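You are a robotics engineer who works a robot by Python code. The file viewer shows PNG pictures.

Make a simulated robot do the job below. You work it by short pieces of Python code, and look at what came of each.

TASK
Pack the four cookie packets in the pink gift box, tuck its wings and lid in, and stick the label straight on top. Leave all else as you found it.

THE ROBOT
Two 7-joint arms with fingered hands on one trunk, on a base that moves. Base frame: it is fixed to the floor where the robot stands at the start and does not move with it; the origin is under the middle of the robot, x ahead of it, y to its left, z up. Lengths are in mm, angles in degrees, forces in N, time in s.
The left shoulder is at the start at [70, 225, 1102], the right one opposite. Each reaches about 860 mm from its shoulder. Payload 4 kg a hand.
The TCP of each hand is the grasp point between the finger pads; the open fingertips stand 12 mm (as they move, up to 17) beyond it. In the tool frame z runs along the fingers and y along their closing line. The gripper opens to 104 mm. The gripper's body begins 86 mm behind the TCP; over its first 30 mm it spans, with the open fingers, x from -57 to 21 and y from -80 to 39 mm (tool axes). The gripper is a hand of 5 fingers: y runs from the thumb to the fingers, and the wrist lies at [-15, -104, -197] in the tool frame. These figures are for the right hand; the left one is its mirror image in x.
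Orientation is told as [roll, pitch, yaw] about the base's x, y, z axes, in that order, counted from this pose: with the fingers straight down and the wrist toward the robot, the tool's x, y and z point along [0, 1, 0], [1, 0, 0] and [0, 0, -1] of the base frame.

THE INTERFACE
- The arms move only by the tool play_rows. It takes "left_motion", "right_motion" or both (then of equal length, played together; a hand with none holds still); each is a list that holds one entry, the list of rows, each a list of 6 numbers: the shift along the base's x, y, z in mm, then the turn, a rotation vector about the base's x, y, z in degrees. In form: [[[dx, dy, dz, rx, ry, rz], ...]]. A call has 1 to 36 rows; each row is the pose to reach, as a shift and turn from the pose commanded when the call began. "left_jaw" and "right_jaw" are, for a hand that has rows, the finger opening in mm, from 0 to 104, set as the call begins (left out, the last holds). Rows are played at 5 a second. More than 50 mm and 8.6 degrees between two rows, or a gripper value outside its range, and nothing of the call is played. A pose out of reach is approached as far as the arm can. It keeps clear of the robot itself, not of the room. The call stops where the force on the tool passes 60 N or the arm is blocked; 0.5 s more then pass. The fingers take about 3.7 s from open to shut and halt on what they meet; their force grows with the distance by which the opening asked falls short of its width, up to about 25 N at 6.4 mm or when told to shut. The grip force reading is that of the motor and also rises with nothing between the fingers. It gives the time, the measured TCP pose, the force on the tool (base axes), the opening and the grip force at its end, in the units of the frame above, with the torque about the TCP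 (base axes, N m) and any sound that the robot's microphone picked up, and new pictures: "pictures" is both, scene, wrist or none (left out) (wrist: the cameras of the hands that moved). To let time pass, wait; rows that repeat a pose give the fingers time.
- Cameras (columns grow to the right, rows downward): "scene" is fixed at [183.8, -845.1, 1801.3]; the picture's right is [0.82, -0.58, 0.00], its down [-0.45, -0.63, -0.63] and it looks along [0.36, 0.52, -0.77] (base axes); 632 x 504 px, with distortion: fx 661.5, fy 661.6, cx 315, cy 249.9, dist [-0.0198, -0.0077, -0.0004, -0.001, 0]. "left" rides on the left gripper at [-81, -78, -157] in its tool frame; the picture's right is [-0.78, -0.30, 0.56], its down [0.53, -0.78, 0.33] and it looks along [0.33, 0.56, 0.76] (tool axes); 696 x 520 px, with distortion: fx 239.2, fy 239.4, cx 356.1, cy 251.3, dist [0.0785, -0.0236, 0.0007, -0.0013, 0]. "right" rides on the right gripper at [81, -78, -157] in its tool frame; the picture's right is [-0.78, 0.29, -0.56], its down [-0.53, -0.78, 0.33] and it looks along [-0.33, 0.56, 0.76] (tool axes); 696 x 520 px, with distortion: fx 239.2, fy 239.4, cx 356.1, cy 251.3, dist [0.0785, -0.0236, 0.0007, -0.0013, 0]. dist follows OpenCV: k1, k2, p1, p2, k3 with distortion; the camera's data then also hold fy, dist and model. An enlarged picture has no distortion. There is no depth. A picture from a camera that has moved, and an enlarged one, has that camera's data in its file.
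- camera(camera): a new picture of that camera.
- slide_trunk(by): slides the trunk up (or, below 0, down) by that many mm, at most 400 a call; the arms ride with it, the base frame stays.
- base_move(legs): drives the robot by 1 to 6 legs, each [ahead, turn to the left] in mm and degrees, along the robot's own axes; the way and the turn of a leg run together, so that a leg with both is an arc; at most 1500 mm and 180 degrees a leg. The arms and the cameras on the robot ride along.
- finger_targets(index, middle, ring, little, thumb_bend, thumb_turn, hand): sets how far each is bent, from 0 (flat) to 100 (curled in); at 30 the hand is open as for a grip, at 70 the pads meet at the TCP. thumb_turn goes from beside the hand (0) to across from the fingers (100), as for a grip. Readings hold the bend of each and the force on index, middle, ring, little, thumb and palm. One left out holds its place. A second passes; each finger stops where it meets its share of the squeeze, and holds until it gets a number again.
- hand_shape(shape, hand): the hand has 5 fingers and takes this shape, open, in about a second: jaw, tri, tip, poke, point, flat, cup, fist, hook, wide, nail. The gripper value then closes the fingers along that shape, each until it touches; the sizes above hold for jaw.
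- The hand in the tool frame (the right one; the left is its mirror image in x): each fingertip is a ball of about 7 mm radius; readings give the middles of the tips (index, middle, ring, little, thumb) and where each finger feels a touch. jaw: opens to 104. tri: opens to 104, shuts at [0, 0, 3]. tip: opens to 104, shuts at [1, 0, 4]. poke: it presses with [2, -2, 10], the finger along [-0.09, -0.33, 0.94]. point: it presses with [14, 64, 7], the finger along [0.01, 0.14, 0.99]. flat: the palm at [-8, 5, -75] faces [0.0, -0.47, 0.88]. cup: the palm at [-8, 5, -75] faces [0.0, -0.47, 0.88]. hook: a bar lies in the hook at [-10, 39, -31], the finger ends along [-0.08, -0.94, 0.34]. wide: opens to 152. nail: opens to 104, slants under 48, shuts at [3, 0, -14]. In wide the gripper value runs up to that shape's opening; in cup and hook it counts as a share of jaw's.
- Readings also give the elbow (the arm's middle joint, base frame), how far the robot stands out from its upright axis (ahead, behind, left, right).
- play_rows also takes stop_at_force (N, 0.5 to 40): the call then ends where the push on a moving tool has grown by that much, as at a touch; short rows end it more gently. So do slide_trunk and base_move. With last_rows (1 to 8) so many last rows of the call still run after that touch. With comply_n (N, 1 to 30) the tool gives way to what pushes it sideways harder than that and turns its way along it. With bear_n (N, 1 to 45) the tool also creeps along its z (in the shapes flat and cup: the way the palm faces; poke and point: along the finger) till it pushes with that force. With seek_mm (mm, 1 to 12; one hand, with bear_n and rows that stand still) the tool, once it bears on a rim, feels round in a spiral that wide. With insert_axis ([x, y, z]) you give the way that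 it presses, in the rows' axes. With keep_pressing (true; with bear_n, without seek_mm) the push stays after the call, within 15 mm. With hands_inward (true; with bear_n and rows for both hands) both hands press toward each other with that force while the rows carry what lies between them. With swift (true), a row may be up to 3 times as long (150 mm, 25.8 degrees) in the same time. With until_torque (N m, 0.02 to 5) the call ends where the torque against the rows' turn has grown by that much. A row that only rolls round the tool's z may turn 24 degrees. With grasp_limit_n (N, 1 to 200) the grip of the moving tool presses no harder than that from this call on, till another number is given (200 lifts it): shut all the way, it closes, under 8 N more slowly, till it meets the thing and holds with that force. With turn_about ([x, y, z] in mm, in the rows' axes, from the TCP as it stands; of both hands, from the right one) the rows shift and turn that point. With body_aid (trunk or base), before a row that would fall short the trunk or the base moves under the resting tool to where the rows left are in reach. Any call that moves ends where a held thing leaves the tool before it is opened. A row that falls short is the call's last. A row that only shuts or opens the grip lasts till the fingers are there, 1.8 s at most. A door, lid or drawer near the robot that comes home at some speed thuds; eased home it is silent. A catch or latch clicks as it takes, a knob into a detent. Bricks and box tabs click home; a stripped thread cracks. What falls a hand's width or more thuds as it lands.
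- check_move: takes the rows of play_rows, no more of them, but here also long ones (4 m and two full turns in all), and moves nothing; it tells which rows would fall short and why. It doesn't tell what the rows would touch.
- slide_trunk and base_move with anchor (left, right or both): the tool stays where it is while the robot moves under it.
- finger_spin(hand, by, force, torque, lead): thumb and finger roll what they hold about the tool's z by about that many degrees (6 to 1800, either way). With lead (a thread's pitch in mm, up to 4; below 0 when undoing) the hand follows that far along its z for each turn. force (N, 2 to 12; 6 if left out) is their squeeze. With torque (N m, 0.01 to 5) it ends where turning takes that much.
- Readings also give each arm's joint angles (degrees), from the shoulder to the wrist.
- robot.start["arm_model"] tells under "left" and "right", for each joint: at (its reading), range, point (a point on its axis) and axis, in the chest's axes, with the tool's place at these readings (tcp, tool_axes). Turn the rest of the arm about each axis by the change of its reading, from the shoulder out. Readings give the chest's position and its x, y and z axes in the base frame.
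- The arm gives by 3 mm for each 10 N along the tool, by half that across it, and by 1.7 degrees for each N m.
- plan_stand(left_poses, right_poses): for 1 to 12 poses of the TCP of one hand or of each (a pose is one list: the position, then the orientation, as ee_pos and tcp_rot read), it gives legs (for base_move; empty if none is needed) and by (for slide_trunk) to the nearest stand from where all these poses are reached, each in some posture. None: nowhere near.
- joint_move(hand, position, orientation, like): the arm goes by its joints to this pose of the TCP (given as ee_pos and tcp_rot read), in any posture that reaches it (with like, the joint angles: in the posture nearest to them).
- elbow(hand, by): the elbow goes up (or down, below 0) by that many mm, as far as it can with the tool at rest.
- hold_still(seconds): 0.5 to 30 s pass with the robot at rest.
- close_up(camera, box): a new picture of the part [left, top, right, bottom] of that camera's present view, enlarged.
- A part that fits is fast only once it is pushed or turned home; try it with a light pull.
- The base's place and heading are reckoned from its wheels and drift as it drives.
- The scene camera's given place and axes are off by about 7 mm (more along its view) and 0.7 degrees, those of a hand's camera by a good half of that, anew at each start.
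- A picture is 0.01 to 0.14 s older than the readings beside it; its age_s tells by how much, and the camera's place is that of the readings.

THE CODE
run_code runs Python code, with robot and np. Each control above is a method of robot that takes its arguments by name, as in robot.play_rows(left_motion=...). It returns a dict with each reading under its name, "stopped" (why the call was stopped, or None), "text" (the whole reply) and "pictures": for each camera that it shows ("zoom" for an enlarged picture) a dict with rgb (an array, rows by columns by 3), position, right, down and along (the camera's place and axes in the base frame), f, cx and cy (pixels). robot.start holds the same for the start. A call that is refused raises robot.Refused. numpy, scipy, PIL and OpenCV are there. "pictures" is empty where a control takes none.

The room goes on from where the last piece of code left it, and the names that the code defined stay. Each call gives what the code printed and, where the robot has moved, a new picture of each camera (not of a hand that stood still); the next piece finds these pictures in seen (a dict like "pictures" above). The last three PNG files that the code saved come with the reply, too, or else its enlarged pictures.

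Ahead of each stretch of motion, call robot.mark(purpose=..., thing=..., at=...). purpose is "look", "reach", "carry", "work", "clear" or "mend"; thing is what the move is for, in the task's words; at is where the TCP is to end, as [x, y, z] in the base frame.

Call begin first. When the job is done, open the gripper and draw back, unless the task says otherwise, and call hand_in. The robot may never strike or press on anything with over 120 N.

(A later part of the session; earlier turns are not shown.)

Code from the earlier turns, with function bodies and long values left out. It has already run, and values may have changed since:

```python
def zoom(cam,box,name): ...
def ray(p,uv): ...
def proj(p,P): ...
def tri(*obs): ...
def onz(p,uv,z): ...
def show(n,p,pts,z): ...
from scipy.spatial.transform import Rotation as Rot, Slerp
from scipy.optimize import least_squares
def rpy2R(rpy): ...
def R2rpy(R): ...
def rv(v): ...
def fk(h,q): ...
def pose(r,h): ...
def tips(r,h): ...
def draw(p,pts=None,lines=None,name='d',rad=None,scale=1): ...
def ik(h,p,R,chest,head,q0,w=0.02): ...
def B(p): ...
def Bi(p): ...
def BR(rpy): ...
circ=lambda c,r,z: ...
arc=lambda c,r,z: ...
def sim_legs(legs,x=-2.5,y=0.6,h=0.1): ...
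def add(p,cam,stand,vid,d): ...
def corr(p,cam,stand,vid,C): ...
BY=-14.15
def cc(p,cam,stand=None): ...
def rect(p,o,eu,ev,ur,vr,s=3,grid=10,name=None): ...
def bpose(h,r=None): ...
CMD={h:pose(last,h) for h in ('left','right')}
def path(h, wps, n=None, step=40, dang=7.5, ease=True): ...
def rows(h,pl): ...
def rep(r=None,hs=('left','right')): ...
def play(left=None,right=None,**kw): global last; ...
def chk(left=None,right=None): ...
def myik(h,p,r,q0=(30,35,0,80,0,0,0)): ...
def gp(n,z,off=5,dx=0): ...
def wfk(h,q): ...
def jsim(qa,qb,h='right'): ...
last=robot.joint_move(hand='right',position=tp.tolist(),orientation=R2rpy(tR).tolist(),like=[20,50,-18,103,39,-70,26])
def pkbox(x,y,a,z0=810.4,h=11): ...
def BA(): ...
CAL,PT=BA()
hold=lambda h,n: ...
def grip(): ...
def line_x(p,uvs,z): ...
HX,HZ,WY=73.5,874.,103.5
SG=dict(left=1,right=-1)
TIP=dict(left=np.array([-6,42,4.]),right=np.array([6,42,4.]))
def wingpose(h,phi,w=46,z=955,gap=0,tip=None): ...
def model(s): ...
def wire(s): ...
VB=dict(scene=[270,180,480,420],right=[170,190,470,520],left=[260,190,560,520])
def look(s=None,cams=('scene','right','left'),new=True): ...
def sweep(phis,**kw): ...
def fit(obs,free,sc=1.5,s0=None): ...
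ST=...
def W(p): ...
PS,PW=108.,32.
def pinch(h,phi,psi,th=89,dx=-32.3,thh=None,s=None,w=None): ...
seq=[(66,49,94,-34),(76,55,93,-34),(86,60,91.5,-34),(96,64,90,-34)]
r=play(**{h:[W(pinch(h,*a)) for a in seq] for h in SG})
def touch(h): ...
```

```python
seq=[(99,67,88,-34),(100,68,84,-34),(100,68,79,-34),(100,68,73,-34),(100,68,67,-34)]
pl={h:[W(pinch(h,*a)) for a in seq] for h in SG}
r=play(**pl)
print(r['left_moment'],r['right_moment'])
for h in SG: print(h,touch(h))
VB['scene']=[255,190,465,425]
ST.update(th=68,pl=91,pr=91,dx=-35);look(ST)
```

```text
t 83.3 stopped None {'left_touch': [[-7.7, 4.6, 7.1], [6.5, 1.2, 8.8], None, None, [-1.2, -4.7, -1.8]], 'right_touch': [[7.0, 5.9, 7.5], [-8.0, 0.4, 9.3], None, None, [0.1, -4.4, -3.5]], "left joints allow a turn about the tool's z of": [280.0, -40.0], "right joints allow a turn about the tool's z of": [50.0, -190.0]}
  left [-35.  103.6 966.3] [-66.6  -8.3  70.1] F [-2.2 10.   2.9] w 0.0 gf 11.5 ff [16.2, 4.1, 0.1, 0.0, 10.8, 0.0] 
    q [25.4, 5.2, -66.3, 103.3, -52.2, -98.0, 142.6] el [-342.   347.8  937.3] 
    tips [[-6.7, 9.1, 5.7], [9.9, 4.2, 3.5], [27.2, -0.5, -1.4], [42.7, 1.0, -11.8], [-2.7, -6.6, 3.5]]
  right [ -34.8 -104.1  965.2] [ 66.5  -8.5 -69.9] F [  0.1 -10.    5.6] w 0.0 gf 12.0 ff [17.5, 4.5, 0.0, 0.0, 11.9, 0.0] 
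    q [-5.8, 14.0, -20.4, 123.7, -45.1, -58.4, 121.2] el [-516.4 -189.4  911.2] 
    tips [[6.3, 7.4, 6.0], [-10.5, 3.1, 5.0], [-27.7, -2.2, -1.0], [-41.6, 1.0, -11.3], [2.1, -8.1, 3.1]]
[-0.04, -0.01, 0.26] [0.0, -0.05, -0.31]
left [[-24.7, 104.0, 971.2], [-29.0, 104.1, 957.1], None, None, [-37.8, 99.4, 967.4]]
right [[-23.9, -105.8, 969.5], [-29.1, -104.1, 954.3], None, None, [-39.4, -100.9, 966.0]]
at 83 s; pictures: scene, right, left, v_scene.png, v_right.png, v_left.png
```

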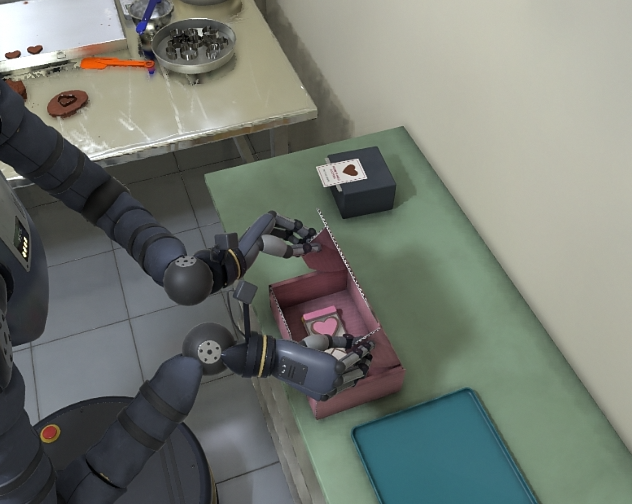

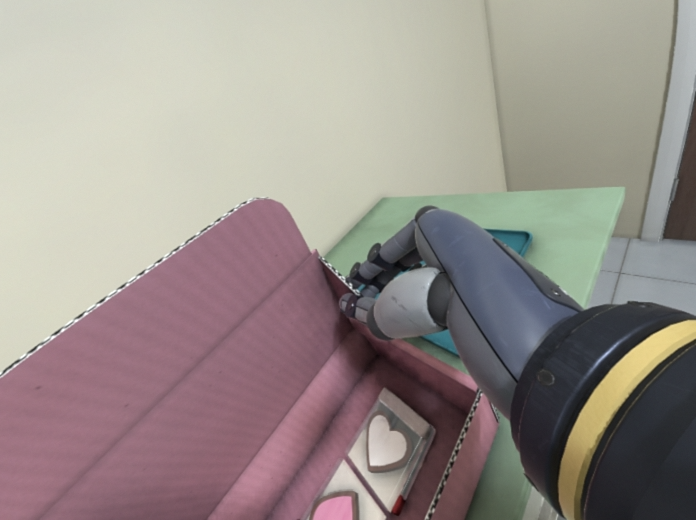

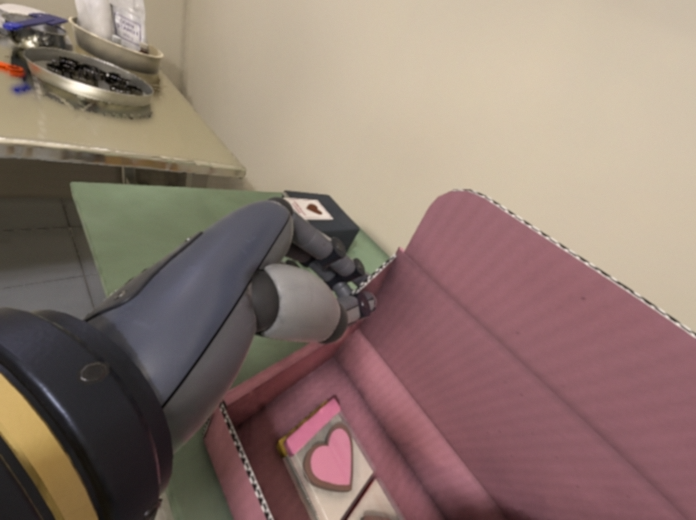

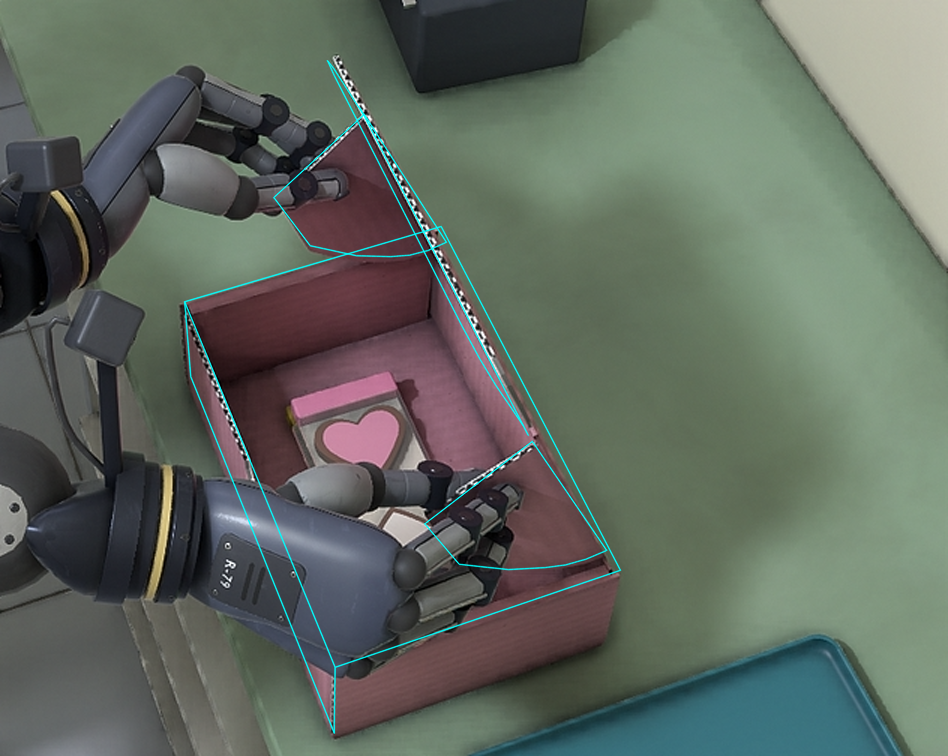

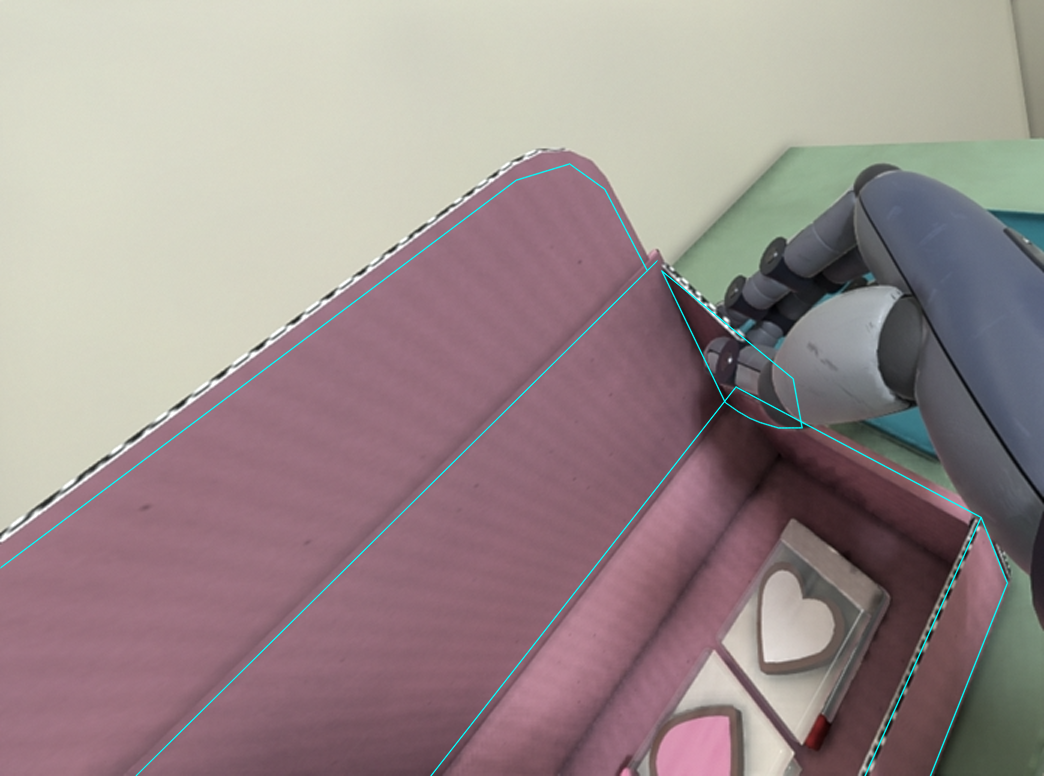

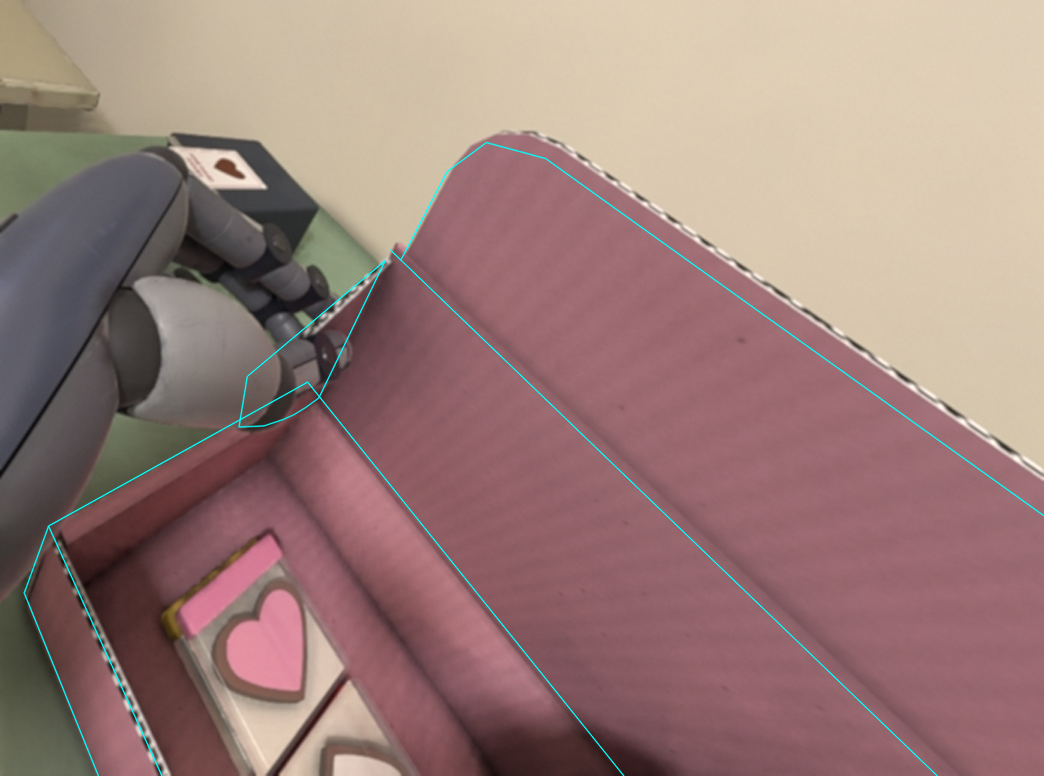

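```python
seq=[(98,68,62,-34,65),(97,68,56,-34,63.5),(96,68,50,-34,62),(95,68,45,-34,61),(95,68,41.5,-34,60)]
pl={h:[W(pinch(h,*a)) for a in seq] for h in SG}
for h in SG:
    p,R=pl[h][-1];print(Bi(p+np.array(last[h+'_fingertips'])@R.T))
pl={h:v+[v[-1]]*2 for h,v in pl.items()}
c=robot.check_move(**{h+'_motion':rows(h,v) for h,v in pl.items()})['text'];print(c)
if c.startswith('every row'):
    r=play(**pl,grasp_limit_n=8)
    print(r['left_moment'],r['right_moment'])
    for h in SG: print(h,touch(h))
    ST.update(th=43,pl=90,pr=90,dx=-35);look(ST)
```

```text
[[-55.2 109.3 929.6]
 [-62.4 109.7 913.7]
 [-72.1 111.3 897.9]
 [-84.6 119.5 886.6]
 [-63.2  96.4 923.5]]
[[ -55.6 -107.7  928.8]
 [ -61.5 -108.5  912.5]
 [ -72.4 -109.7  897. ]
 [ -83.9 -119.1  887.5]
 [ -64.2  -95.3  922.8]]
every row is in reach
left fingertips at the last pose, as now bent (base frame): [[570.0, -263.0, 927.0], [562.0, -260.0, 911.0], [554.0, -256.0, 895.0], [544.0, -245.0, 884.0], [558.0, -273.0, 921.0]]
right fingertips at the last pose, as now bent (base frame): [[518.0, -464.0, 927.0], [512.0, -462.0, 911.0], [501.0, -461.0, 896.0], [487.0, -468.0, 886.0], [513.0, -449.0, 921.0]]
t 84.8 stopped None {'left_mean force': [0.15, 9.54, 5.29], 'left_touch': [[-9.4, 2.7, 6.0], [8.9, -2.8, 5.4], None, None, [2.4, -6.8, -3.1]], 'right_mean force': [-2.95, -8.3, 0.49], 'right_touch': [[8.4, 6.2, 6.6], [-8.8, -2.4, 7.0], None, None, [-2.8, -6.8, -3.0]], "left joints allow a turn about the tool's z of": [280.0, -50.0], "right joints allow a turn about the tool's z of": [80.0, -310.0]}
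  left [-64.3 102.1 924.5] [-73.4 -11.   70.2] F [-2.   9.5  5.3] w 0.0 gf 8.1 ff [18.2, 0.4, 0.0, 0.0, 9.2, 0.0] 
    q [21.0, 7.9, -72.9, 98.6, -61.7, -96.0, 154.9] el [-369.6  364.1  927.5] 
    tips [[-8.1, 6.8, 5.0], [10.2, 1.8, 4.1], [27.1, 1.3, -0.8], [42.7, 1.0, -11.8], [0.7, -10.7, 3.7]]
  right [ -66.3 -105.8  924.2] [ 73.2 -10.9 -70.7] F [-0.9 -8.4  0.6] w 0.0 gf 8.8 ff [14.8, 1.5, 0.1, 0.1, 7.9, 0.0] 
    q [-15.8, 13.3, -19.6, 118.6, -64.9, -45.9, 141.8] el [-572.4 -182.1  915.1] 
    tips [[5.8, 9.4, 6.4], [-10.5, 3.1, 5.0], [-26.8, 0.4, 0.0], [-41.6, 1.0, -11.3], [-1.3, -10.6, 2.3]]
[-0.16, -0.11, 0.21] [0.09, -0.12, -0.22]
left [[-56.0, 100.4, 932.2], [-62.1, 100.4, 914.1], None, None, [-69.9, 97.3, 921.8]]
right [[-56.4, -107.6, 931.4], [-62.5, -104.1, 913.5], None, None, [-71.8, -101.0, 921.1]]
at 85 s; pictures: scene, right, left, v_scene.png, v_right.png, v_left.png
```

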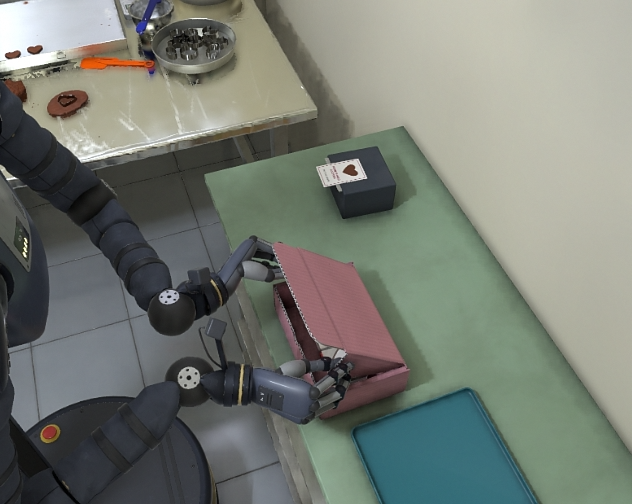

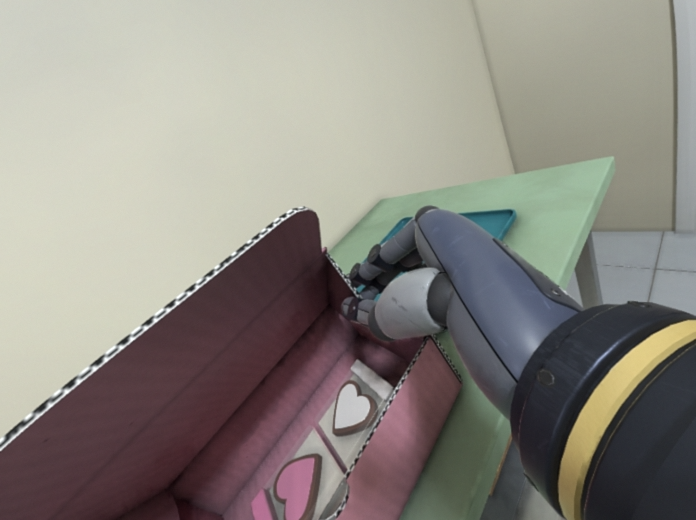

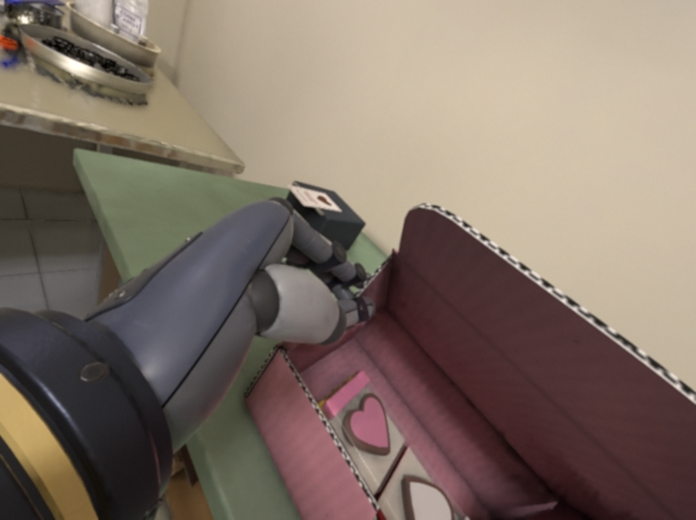

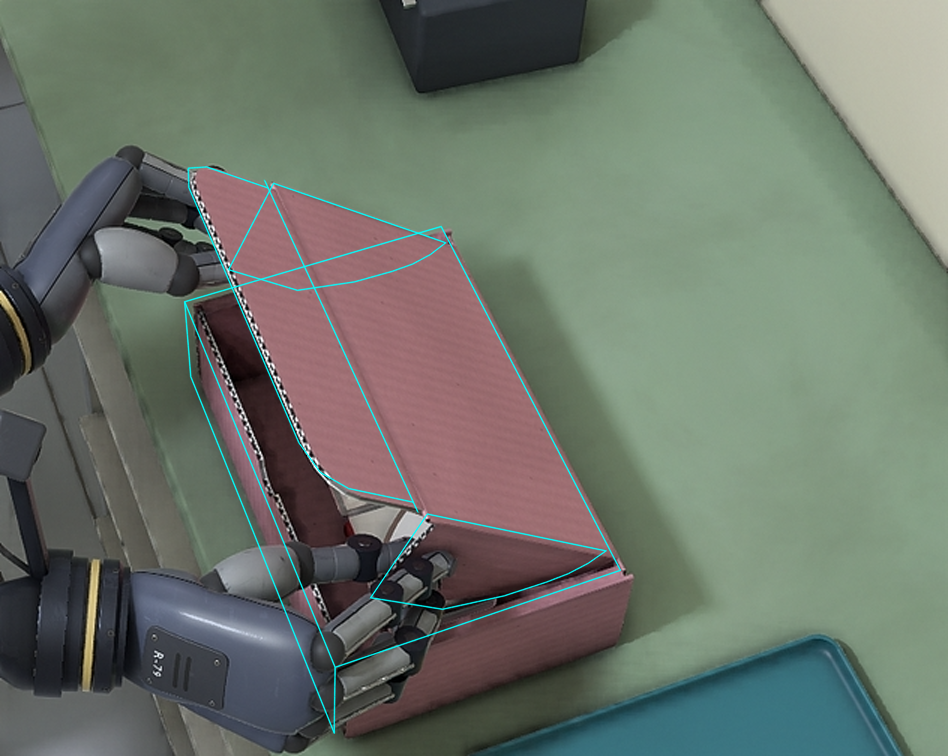

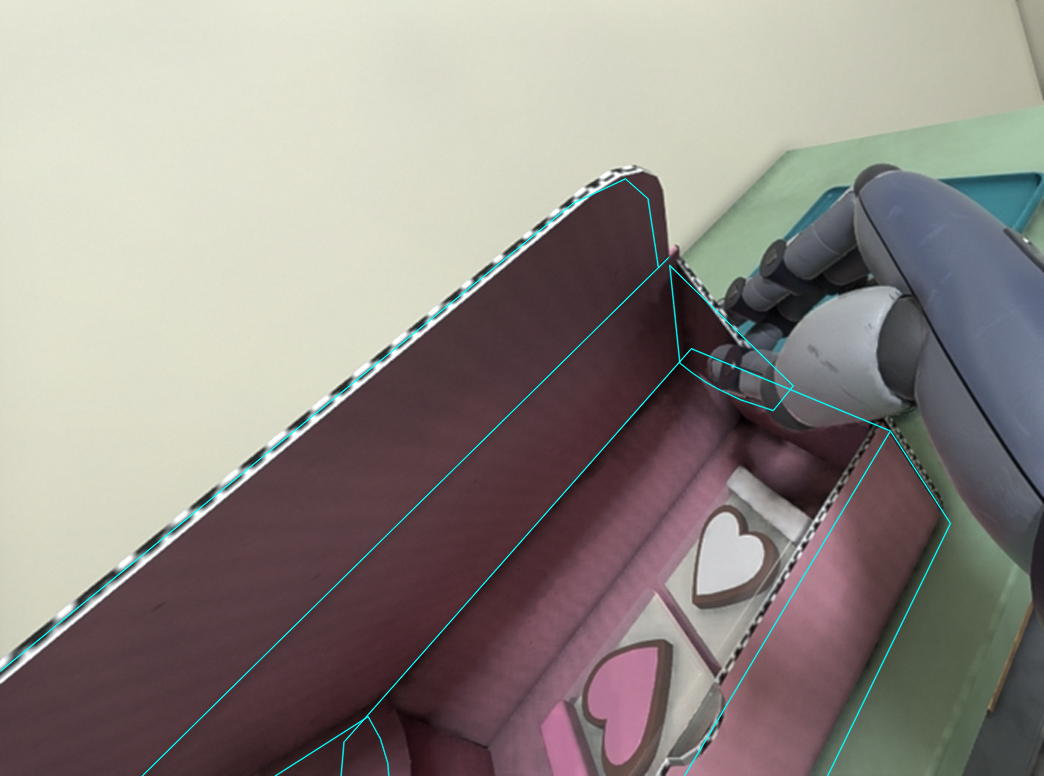

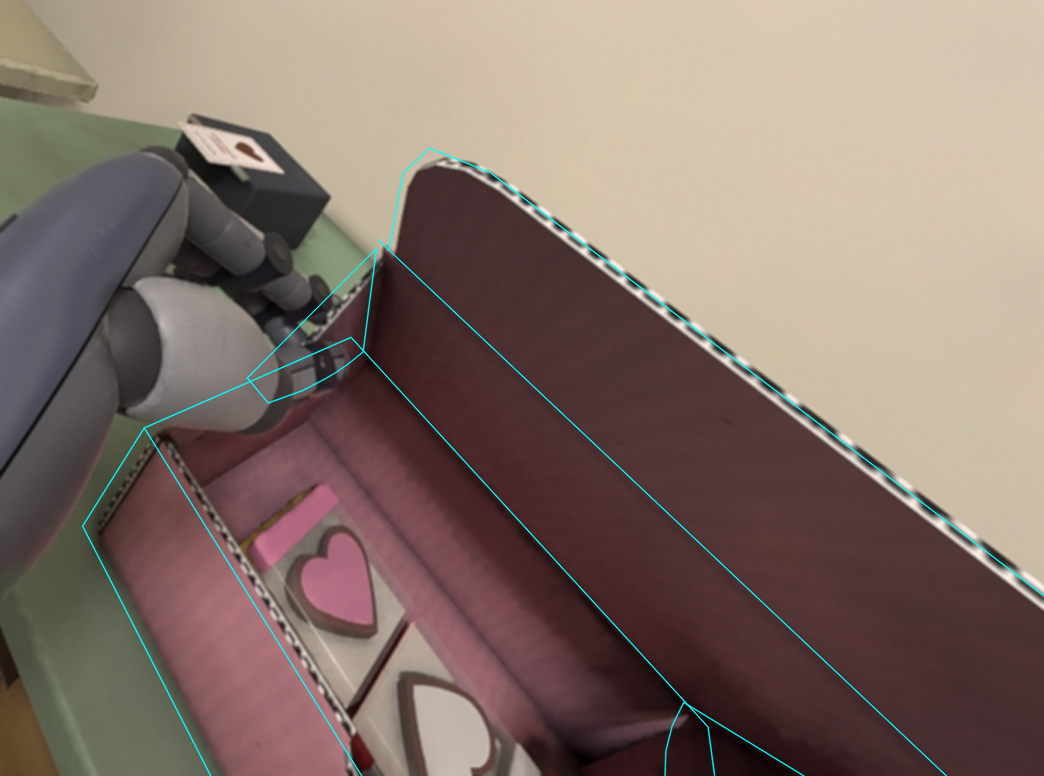

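```python
robot.mark(purpose='clear',thing='wings of the gift box',at=B([-70,-107,925]).tolist())
pl={h:[(CMD[h][0]+rv([0,0,BY])@[-1.5*k,SG[h]*0.8*k,0],CMD[h][1]) for k in (0,1,2,3)] for h in SG}
r=play(**pl,left_jaw=32,right_jaw=32)
ST.update(th=55,pl=90,pr=90,dx=-30,dy=-3);look(ST)
```

```text
t 87.5 stopped None {"left joints allow a turn about the tool's z of": [280.0, -50.0], "right joints allow a turn about the tool's z of": [80.0, -310.0]}
  left [-67.7  99.6 919.3] [-72.7 -11.1  69.2] F [0.5 0.6 0. ] w 31.5 gf 0.1 ff [0.1, 0.0, 0.0, 0.0, 0.0, 0.0] 
    q [20.6, 8.2, -73.3, 98.9, -61.6, -95.7, 154.5] el [-368.6  362.8  924.3] 
    tips [[-6.6, 22.6, 4.2], [11.3, 23.8, 3.6], [26.5, 23.5, 0.6], [41.7, 25.9, -12.5], [0.5, -24.2, 2.1]]
  right [ -70.4 -102.6  921.5] [ 72.6 -10.9 -70. ] F [-1.   0.5  0.8] w 31.2 gf 0.0 ff [0.0, 0.1, 0.1, 0.0, 0.0, 0.0] 
    q [-16.4, 13.8, -19.7, 119.1, -64.1, -45.5, 141.2] el [-571.  -182.9  917.6] 
    tips [[5.8, 21.2, 4.7], [-11.0, 23.2, 3.9], [-27.9, 23.9, -0.1], [-42.7, 24.8, -12.1], [-0.3, -24.9, 2.1]]
at 88 s; pictures: scene, right, left, v_scene.png, v_right.png, v_left.png
```

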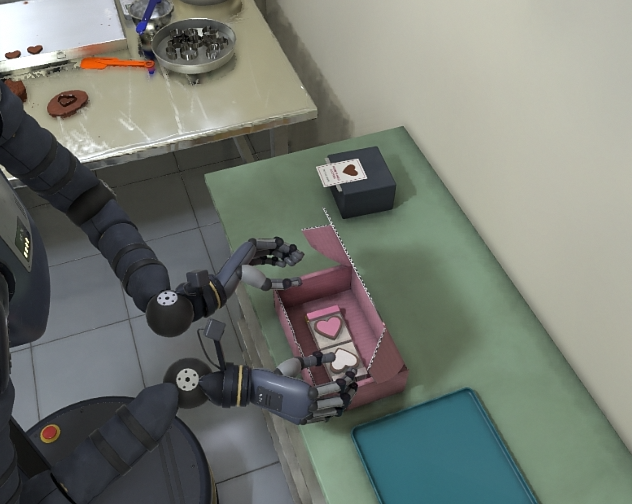

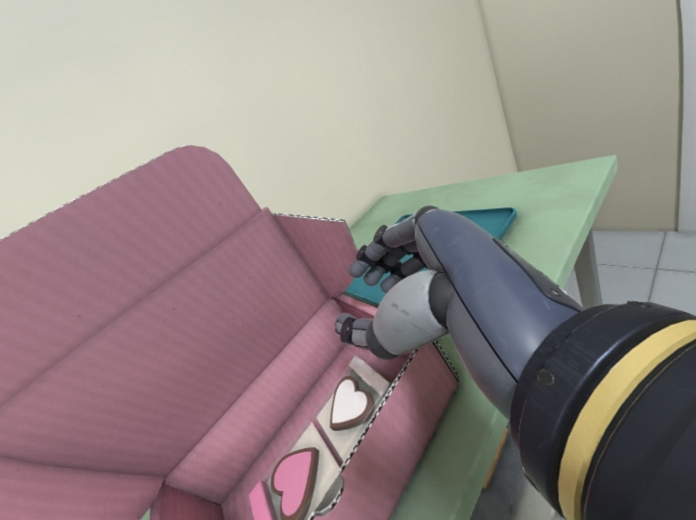

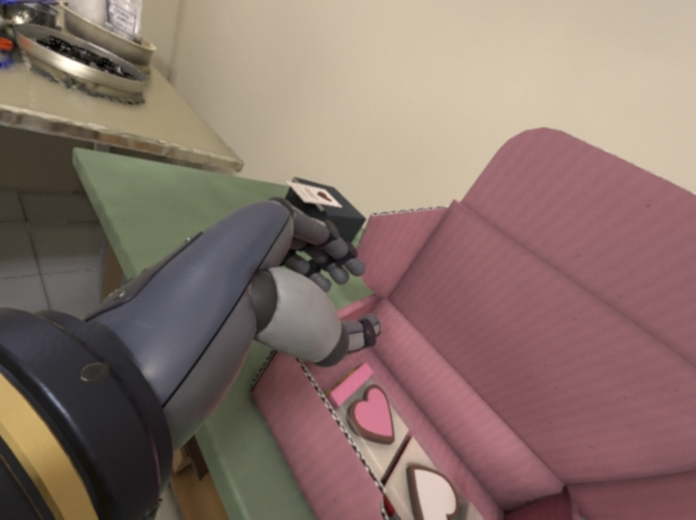

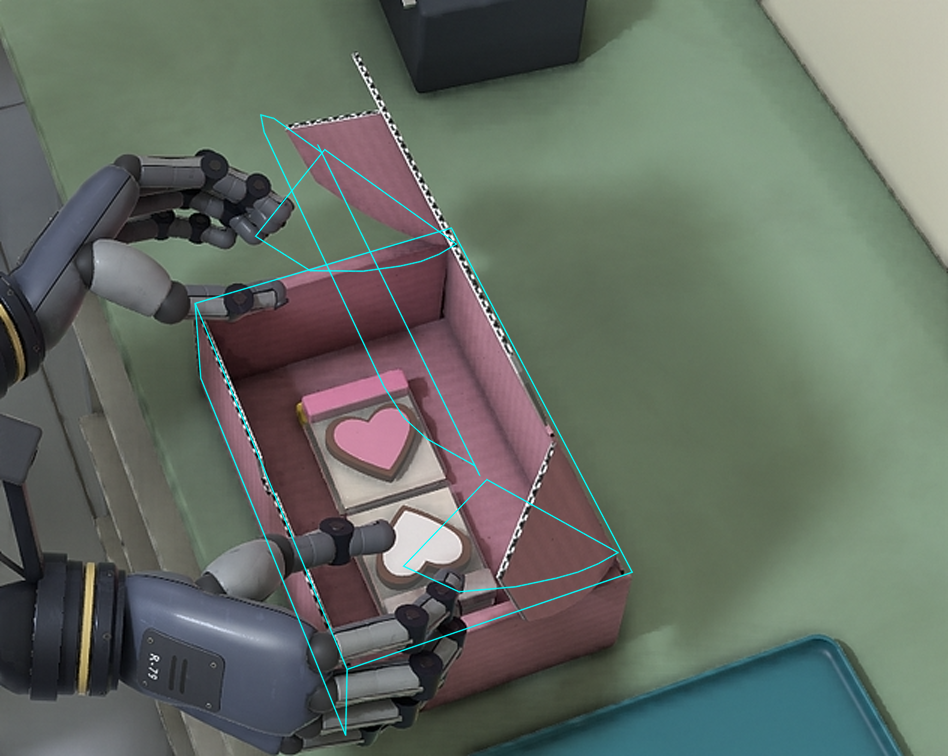

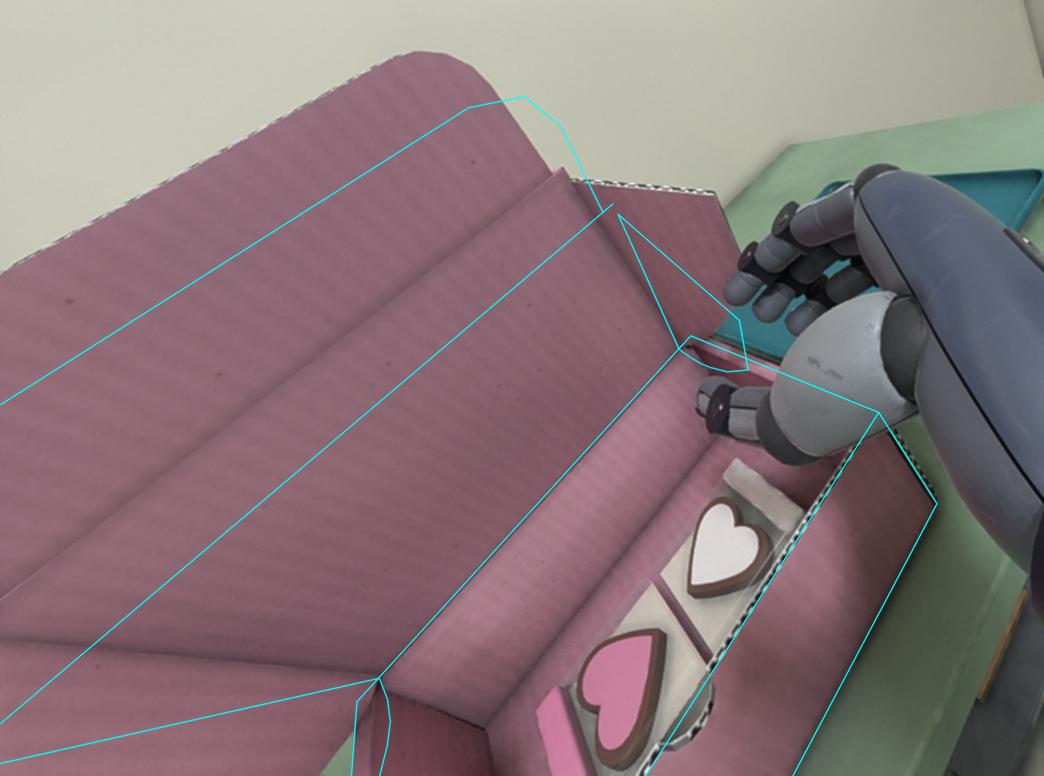

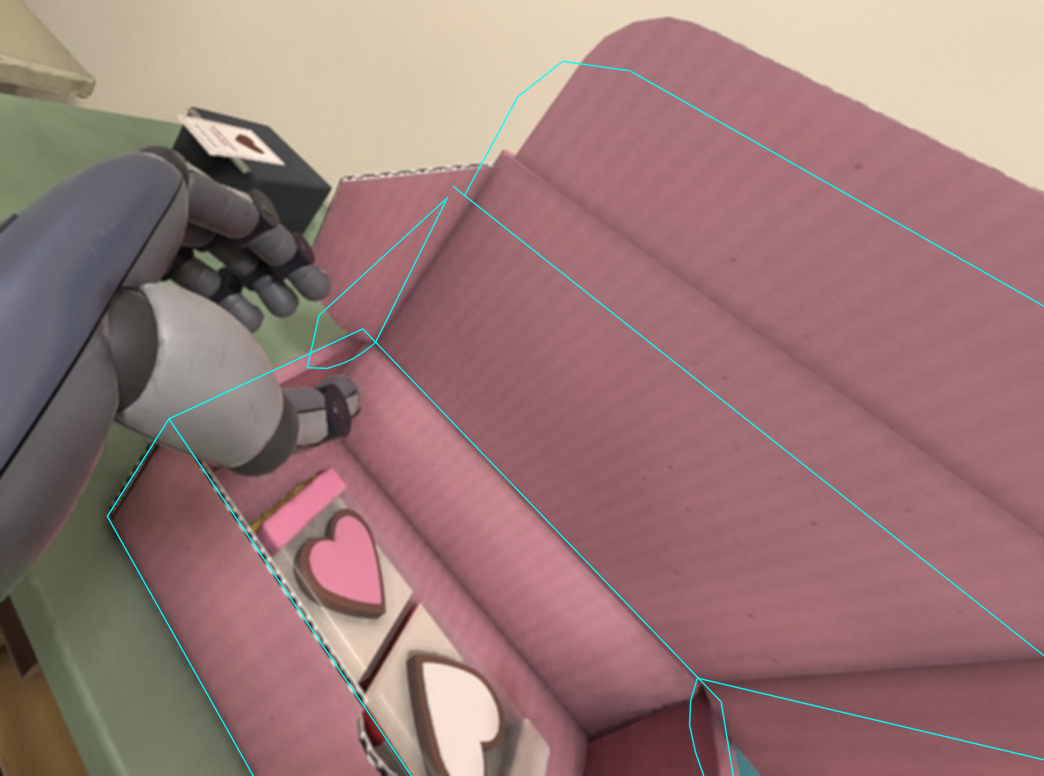

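```python
ST=fit(dict(scene=dict(FLt=(195,305),BRb=(619,644),lidR=(550,429),wRt=(499,578),wRl=(527,620),wLt=(287,128),wLl=(313,180)),
 right=dict(FRb=(936,505),wRt=(716,194),lidR=(563,168)),
 left=dict(FLb=(109,517),wLt=(341,180),lidL=(502,151))),['dx','dy','yaw','th','pl','pr'],s0=dict(ST,th=72,pl=58,pr=58))
look(ST,new=False)
```

```text
{'dx': -30.6, 'dy': -3.6, 'yaw': 0.2, 'th': 70.1, 'pl': 52.3, 'pr': 53.3, 'ps': 0.0} res [-0.4 -0.8 -2.  -1.   0.   1.9  0.2  0.2  0.5 -0.2 -0.3 -0.1  3.  -0.2
  1.3 -0.7 -0.2  1.4 -0.7  1.9 -1.   0.   0.2  0.8  1.9  1.5]
at 88 s; pictures: v_scene.png, v_right.png, v_left.png
```

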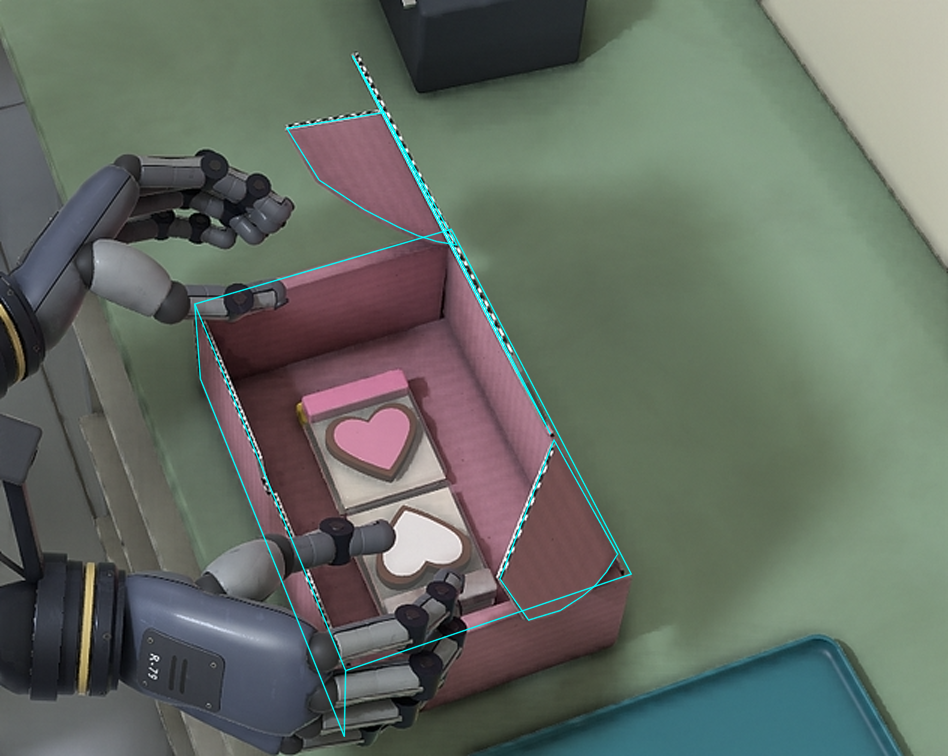

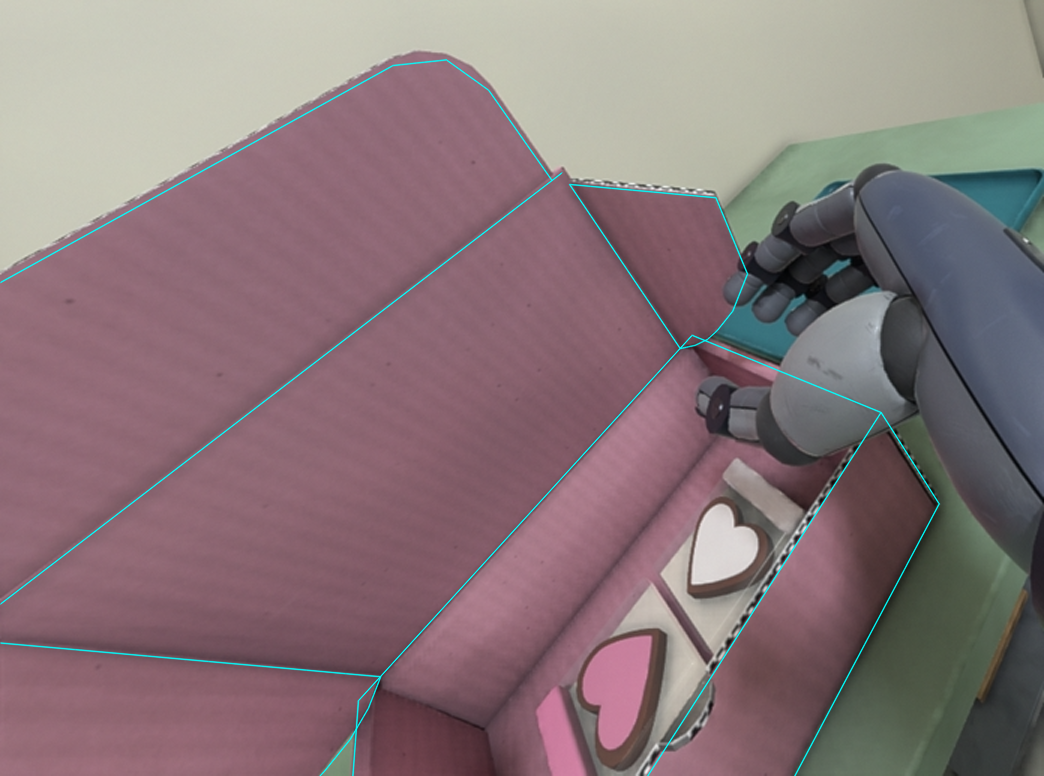

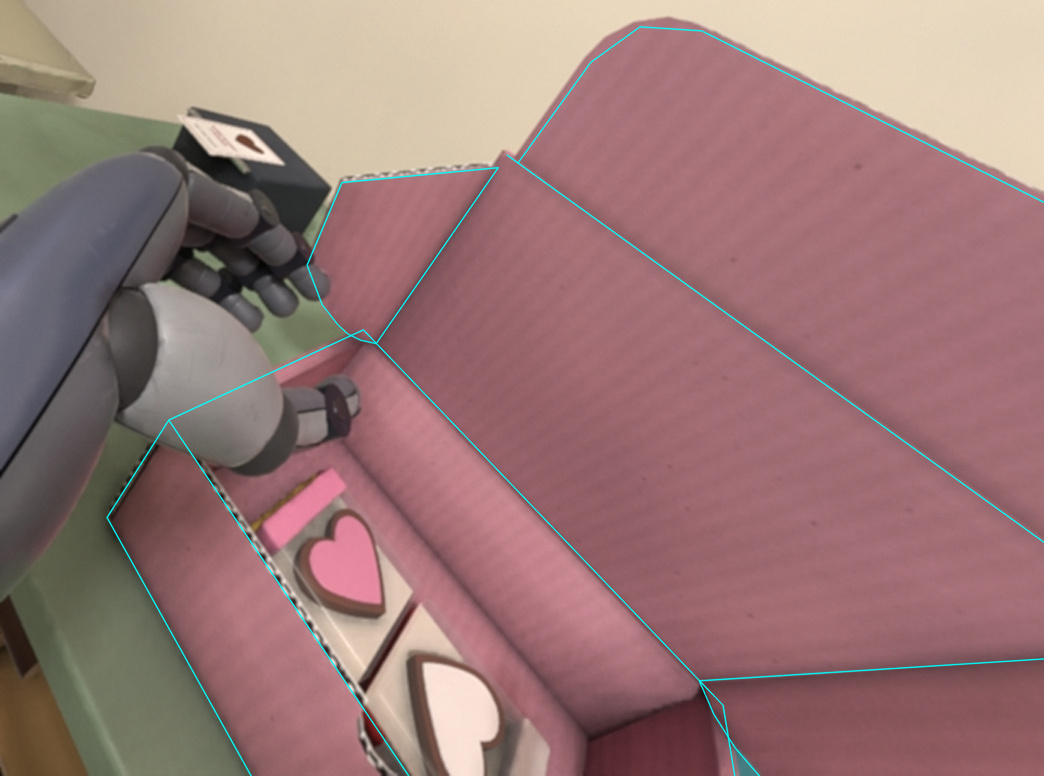

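```python
from scipy.spatial import cKDTree
from matplotlib.path import Path as MPath
```

```text
Traceback (most recent call last):
  File "code47", line 3, in <module>
    from matplotlib.path import Path as MPath
ModuleNotFoundError: No module named 'matplotlib'
at 88 s; pictures: none, as the robot has not moved
```

```python
from scipy.spatial import cKDTree
def jawtips(w): return np.array([[6,w/2+6.5,4],[-11,w/2+7,4],[-28,w/2+8,0],[-42.5,w/2+8,-12.5],[0,-w/2-8,3]])
def handpts(h,T=None,w=70):
    T=jawtips(w) if T is None else np.array(T,float)*[-SG[h],1,1]
    S=[]
    def seg(a,b,r,n,name,r2=None):
        for u in np.linspace(0,1,n): S.append((*(np.array(a)*(1-u)+np.array(b)*u),r if r2 is None else r+(r2-r)*u,name))
    for i,(m,Ls,nm) in enumerate([((13,32,-77),(47,25,15),'index'),((-8,36,-78),(47,28,16),'middle'),((-28,32,-78),(46,26,15),'ring'),((-47,24,-82),(39,22,14),'little')]):
        m=np.array(m,float)
        def ch(x):
            a=np.array([x[0],x[0]-x[1],x[0]-2.2*x[1]]);return m[1:]+np.cumsum(np.c_[np.sin(a),np.cos(a)]*np.array(Ls)[:,None],0)
        x=least_squares(lambda x:ch(x)[-1]-T[i,1:],[.4,.5],bounds=([-1,0],[2,2])).x;J=ch(x)
        p1=np.r_[m[0]*.45+T[i,0]*.55,J[0]];p2=np.r_[m[0]*.17+T[i,0]*.83,J[1]]
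        seg(m,p1,10,6,nm+'1',9.5);seg(p1,p2,9,4,nm+'2',8.5);seg(p2,T[i],8,3,nm+'3',7)
    c=np.array([8,-26,-95.]);d=T[4]-c;n=np.cross([1,0,0],d);n/=np.linalg.norm(n)
    p1=c+.47*d+11*n;p2=c+.82*d+7*n
    seg(c,p1,16,5,'th1',12);seg(p1,p2,9,5,'th2',9.5);seg(p2,T[4],8,3,'th3',7.5)
    for x in (8,-17,-42): seg((x,28,-79),(x*.6-6,-50,-120),16,7,'palm',19)
    seg((-15,-68,-149),(-15,-85,-172),36,3,'flange');S.append((-15,-104,-197,48,'wrist'))
    S.append((84,-84,-165,25,'cam'));seg((20,-80,-165),(70,-82,-165),10,4,'cam')
    P=np.array([s[:4] for s in S],float);P[:,0]*=-SG[h]
    return P,[s[4] for s in S]
def poly(vs,d=2.5):
    vs=np.array(vs,float);out=[]
    for i in range(1,len(vs)-1):
        a,b,c=vs[0],vs[i],vs[i+1];n=int(max(np.linalg.norm(b-a),np.linalg.norm(c-a),np.linalg.norm(b-c))/d)+1
        I,J=np.meshgrid(np.arange(n+1),np.arange(n+1));k=I+J<=n
        out.append(a+np.outer(I[k]/n,b-a)+np.outer(J[k]/n,c-a))
    return np.vstack(out)
DISP=poly([[86,268,875],[96,387,875],[203,378,875],[193,259,875]],4);DISP=np.vstack([DISP,poly([[86,268,875],[96,387,875],[96,387,803],[86,268,803]],4),poly([[86,268,875],[193,259,875],[193,259,803],[86,268,803]],4),poly([[82,281,874],[91,380,874],[96,380,874],[87,281,874]])])
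LAB=poly([Bi(PT[n]) for n in ('l1','l2','l3','l4')])
def world(s,lab=True):
    P=model(s);G=dict(wL=['wL'+n for n in 'habcdltr'],wR=['wR'+n for n in 'habcdltr'],lid=['wLh','lidL','lidR','wRh'],flap=['fLa','fLb','fLc','fLd','fRd','fRc','fRb','fRa'],front=['FLt','FRt','FRb','FLb'],back=['BLt','BRt','BRb','BLb'],sL=['FLt','BLt','BLb','FLb'],sR=['FRt','BRt','BRb','FRb'],tL=['FLt','BLt','BLn','FLn'],tR=['FRt','BRt','BRn','FRn'])
    Wd={k:cKDTree(poly([P[n] for n in v])) for k,v in G.items()};Wd['disp']=cKDTree(DISP)
    if lab: Wd['label']=cKDTree(LAB)
    return Wd
def hw(ps,HP):
    p,R=ps;return Bi(p+HP[0][:,:3]@R.T)
def clear(h,ps,HP,Wd,k=3):
    X=hw(ps,HP);r=HP[0][:,3];o=[]
    for n,t in Wd.items():
        d=t.query(X)[0]-r-1.5;i=d.argmin();o.append((round(float(d[i]),1),n,HP[1][i]))
    d=np.hypot(np.maximum(-139-X[:,0],0),np.maximum(X[:,2]-803,0))-r;i=d.argmin();o.append((round(float(d[i]),1),'table',HP[1][i]))
    return sorted(o)[:k]
def hh(pl_,pr_,HL,HR):
    a,b=hw(pl_,HL),hw(pr_,HR);D=np.linalg.norm(a[:,None]-b[None],axis=2)-HL[0][:,3][:,None]-HR[0][:,3][None];i,j=np.unravel_index(D.argmin(),D.shape);return round(float(D.min())),HL[1][i],HR[1][j]
def side(h,phi,th,w,gap=0,s=118,dx=-30.6,dy=-3.6):
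    sg=SG[h];Ry=rv([0,-(90-th),0]);Rz=rv([0,0,sg*phi])
    c=np.array([HX+dx,dy,HZ])+Ry@(np.array([0,sg*WY,s])+Rz@[8.5+gap,sg*w,0])
    R=rpy2R([-43*sg,0,0]);return c-R@TIP[h],R
HP70={h:handpts(h,w=70) for h in SG};HP32={h:handpts(h,w=32) for h in SG};Wd=world(ST)
def mid(h,R1,u):
    return rv([0,0,-BY])@Slerp([0,1],Rot.from_matrix([CMD[h][1],rv([0,0,BY])@R1]))(u).as_matrix()
pl={}
for h in SG:
    e=side(h,53,70,31,gap=4);sg=SG[h]
    pl[h]=path(h,[([-92,sg*125-3.6,960],mid(h,e[1],.42)),([-72,sg*152-3.6,984],mid(h,e[1],.8)),e],n=15)
    myik(h,*e);myik(h,*side(h,92,17,26))
    for i,ps in enumerate(pl[h]): print(i,Bi(ps[0]),clear(h,ps,(HP32 if i<2 else HP70)[h],Wd,2))
for ph,th,w in [(70,70,29),(92,70,26),(92,40,26),(92,17,26)]:
    Wd=world(dict(ST,th=th,pl=ph,pr=ph));print(ph,th,clear('left',W(side('left',ph,th,w)),HP70['left'],Wd,4))
chk(**pl)
```

```text
left [-55.7 135.7 977.8] [ 17.  13. -18. 119.  32. -76.  48.] 0.0 [-380.  401.  928.]
left [-119.6  114.6  882.2] [ -2.  10. -21. 120.  24. -62.  42.] 0.0 [-484.  389.  906.]
0 [-72.  101.3 923.8] [(18.9, 'wL', 'index2'), (25.2, 'sL', 'little3')]
1 [-76.9 103.7 929.4] [(19.1, 'wL', 'index2'), (31.9, 'sL', 'little3')]
2 [-81.6 106.6 935.9] [(9.2, 'wL', 'index3'), (43.1, 'front', 'th3')]
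3 [-85.8 110.2 942.7] [(8.3, 'wL', 'index3'), (49.7, 'front', 'th3')]
4 [-89.  114.3 949.7] [(6.7, 'wL', 'index3'), (57.2, 'front', 'th3')]
5 [-91.2 118.9 956.5] [(6.4, 'wL', 'index3'), (65.0, 'front', 'th3')]
6 [-92.1 123.9 963. ] [(7.5, 'wL', 'index3'), (63.8, 'lid', 'index3')]
7 [-89.7 130.8 970.1] [(9.8, 'wL', 'index3'), (60.9, 'lid', 'index3')]
8 [-84.8 138.1 976.7] [(14.0, 'wL', 'index3'), (57.7, 'lid', 'index3')]
9 [-78.9 144.3 981.5] [(17.6, 'wL', 'index3'), (54.6, 'lid', 'index3')]
10 [-73.4 147.9 983.9] [(18.8, 'wL', 'index3'), (51.3, 'lid', 'index3')]
11 [-68.7 148.  983.7] [(16.3, 'wL', 'index3'), (46.3, 'lid', 'index3')]
12 [-63.8 144.5 982.2] [(11.4, 'wL', 'index3'), (38.9, 'lid', 'index3')]
13 [-59.3 139.9 980.1] [(7.1, 'wL', 'index3'), (31.2, 'lid', 'index3')]
14 [-55.7 135.7 977.8] [(3.5, 'wL', 'index3'), (24.9, 'lid', 'index3')]
right [ -55.7 -142.9  977.8] [ 10.  48.  -3. 109.  75. -61.  29.] 0.0 [-448. -356. 1016.]
right [-119.6 -121.8  882.2] [ -9.  48.  -5. 114.  73. -45.  24.] 0.0 [-522. -357. 1010.]
0 [ -74.4 -104.9  925.7] [(21.7, 'wR', 'index2'), (23.1, 'sR', 'little3')]
1 [ -79.1 -108.   930.9] [(21.7, 'wR', 'index2'), (30.4, 'sR', 'little3')]
2 [ -83.9 -111.8  937. ] [(11.7, 'wR', 'index3'), (44.1, 'front', 'th3')]
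3 [ -88.1 -116.2  943.4] [(10.9, 'wR', 'index3'), (50.6, 'front', 'th3')]
4 [ -91.1 -121.   950.1] [(9.4, 'wR', 'index3'), (58.0, 'front', 'th3')]
5 [ -92.3 -126.   956.6] [(8.3, 'wR', 'index3'), (65.5, 'front', 'th3')]
6 [ -91.1 -131.2  963. ] [(7.6, 'wR', 'index3'), (64.2, 'lid', 'index3')]
7 [ -87.7 -138.8  970. ] [(10.2, 'wR', 'index3'), (61.0, 'lid', 'index3')]
8 [ -82.8 -146.8  976.6] [(15.4, 'wR', 'index3'), (58.5, 'lid', 'index3')]
9 [ -77.7 -153.   981.5] [(19.6, 'wR', 'index3'), (56.0, 'lid', 'index3')]
10 [ -73.1 -155.7  983.9] [(19.9, 'wR', 'index3'), (52.3, 'lid', 'index3')]
11 [ -69.  -154.4  983.7] [(16.1, 'wR', 'index3'), (46.4, 'lid', 'index3')]
12 [ -64.1 -151.1  982.2] [(11.2, 'wR', 'index3'), (39.1, 'lid', 'index3')]
13 [ -59.4 -146.9  980.1] [(7.1, 'wR', 'index3'), (31.7, 'lid', 'index3')]
14 [ -55.7 -142.9  977.8] [(3.6, 'wR', 'index3'), (25.5, 'lid', 'index3')]
70 70 [(0.0, 'wL', 'index3'), (18.9, 'lid', 'index2'), (28.7, 'flap', 'index2'), (80.3, 'sL', 'ring3')]
92 70 [(-0.1, 'wL', 'index3'), (11.7, 'lid', 'index2'), (21.5, 'flap', 'index2'), (76.3, 'sL', 'ring3')]
92 40 [(0.1, 'wL', 'index3'), (10.5, 'lid', 'index2'), (24.4, 'flap', 'index2'), (33.9, 'sL', 'ring3')]
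92 17 [(-0.3, 'sL', 'middle3'), (0.0, 'tL', 'middle3'), (0.2, 'wL', 'index3'), (11.1, 'lid', 'index2')]
15 every row is in reach
left fingertips at the last pose, as now bent (base frame): [[595.0, -242.0, 980.0], [600.0, -231.0, 968.0], [604.0, -217.0, 960.0], [610.0, -198.0, 959.0], [552.0, -226.0, 977.0]]
right fingertips at the last pose, as now bent (base frame): [[533.0, -500.0, 979.0], [530.0, -512.0, 968.0], [528.0, -527.0, 959.0], [524.0, -546.0, 957.0], [487.0, -493.0, 976.0]]
at 88 s; pictures: scene
```

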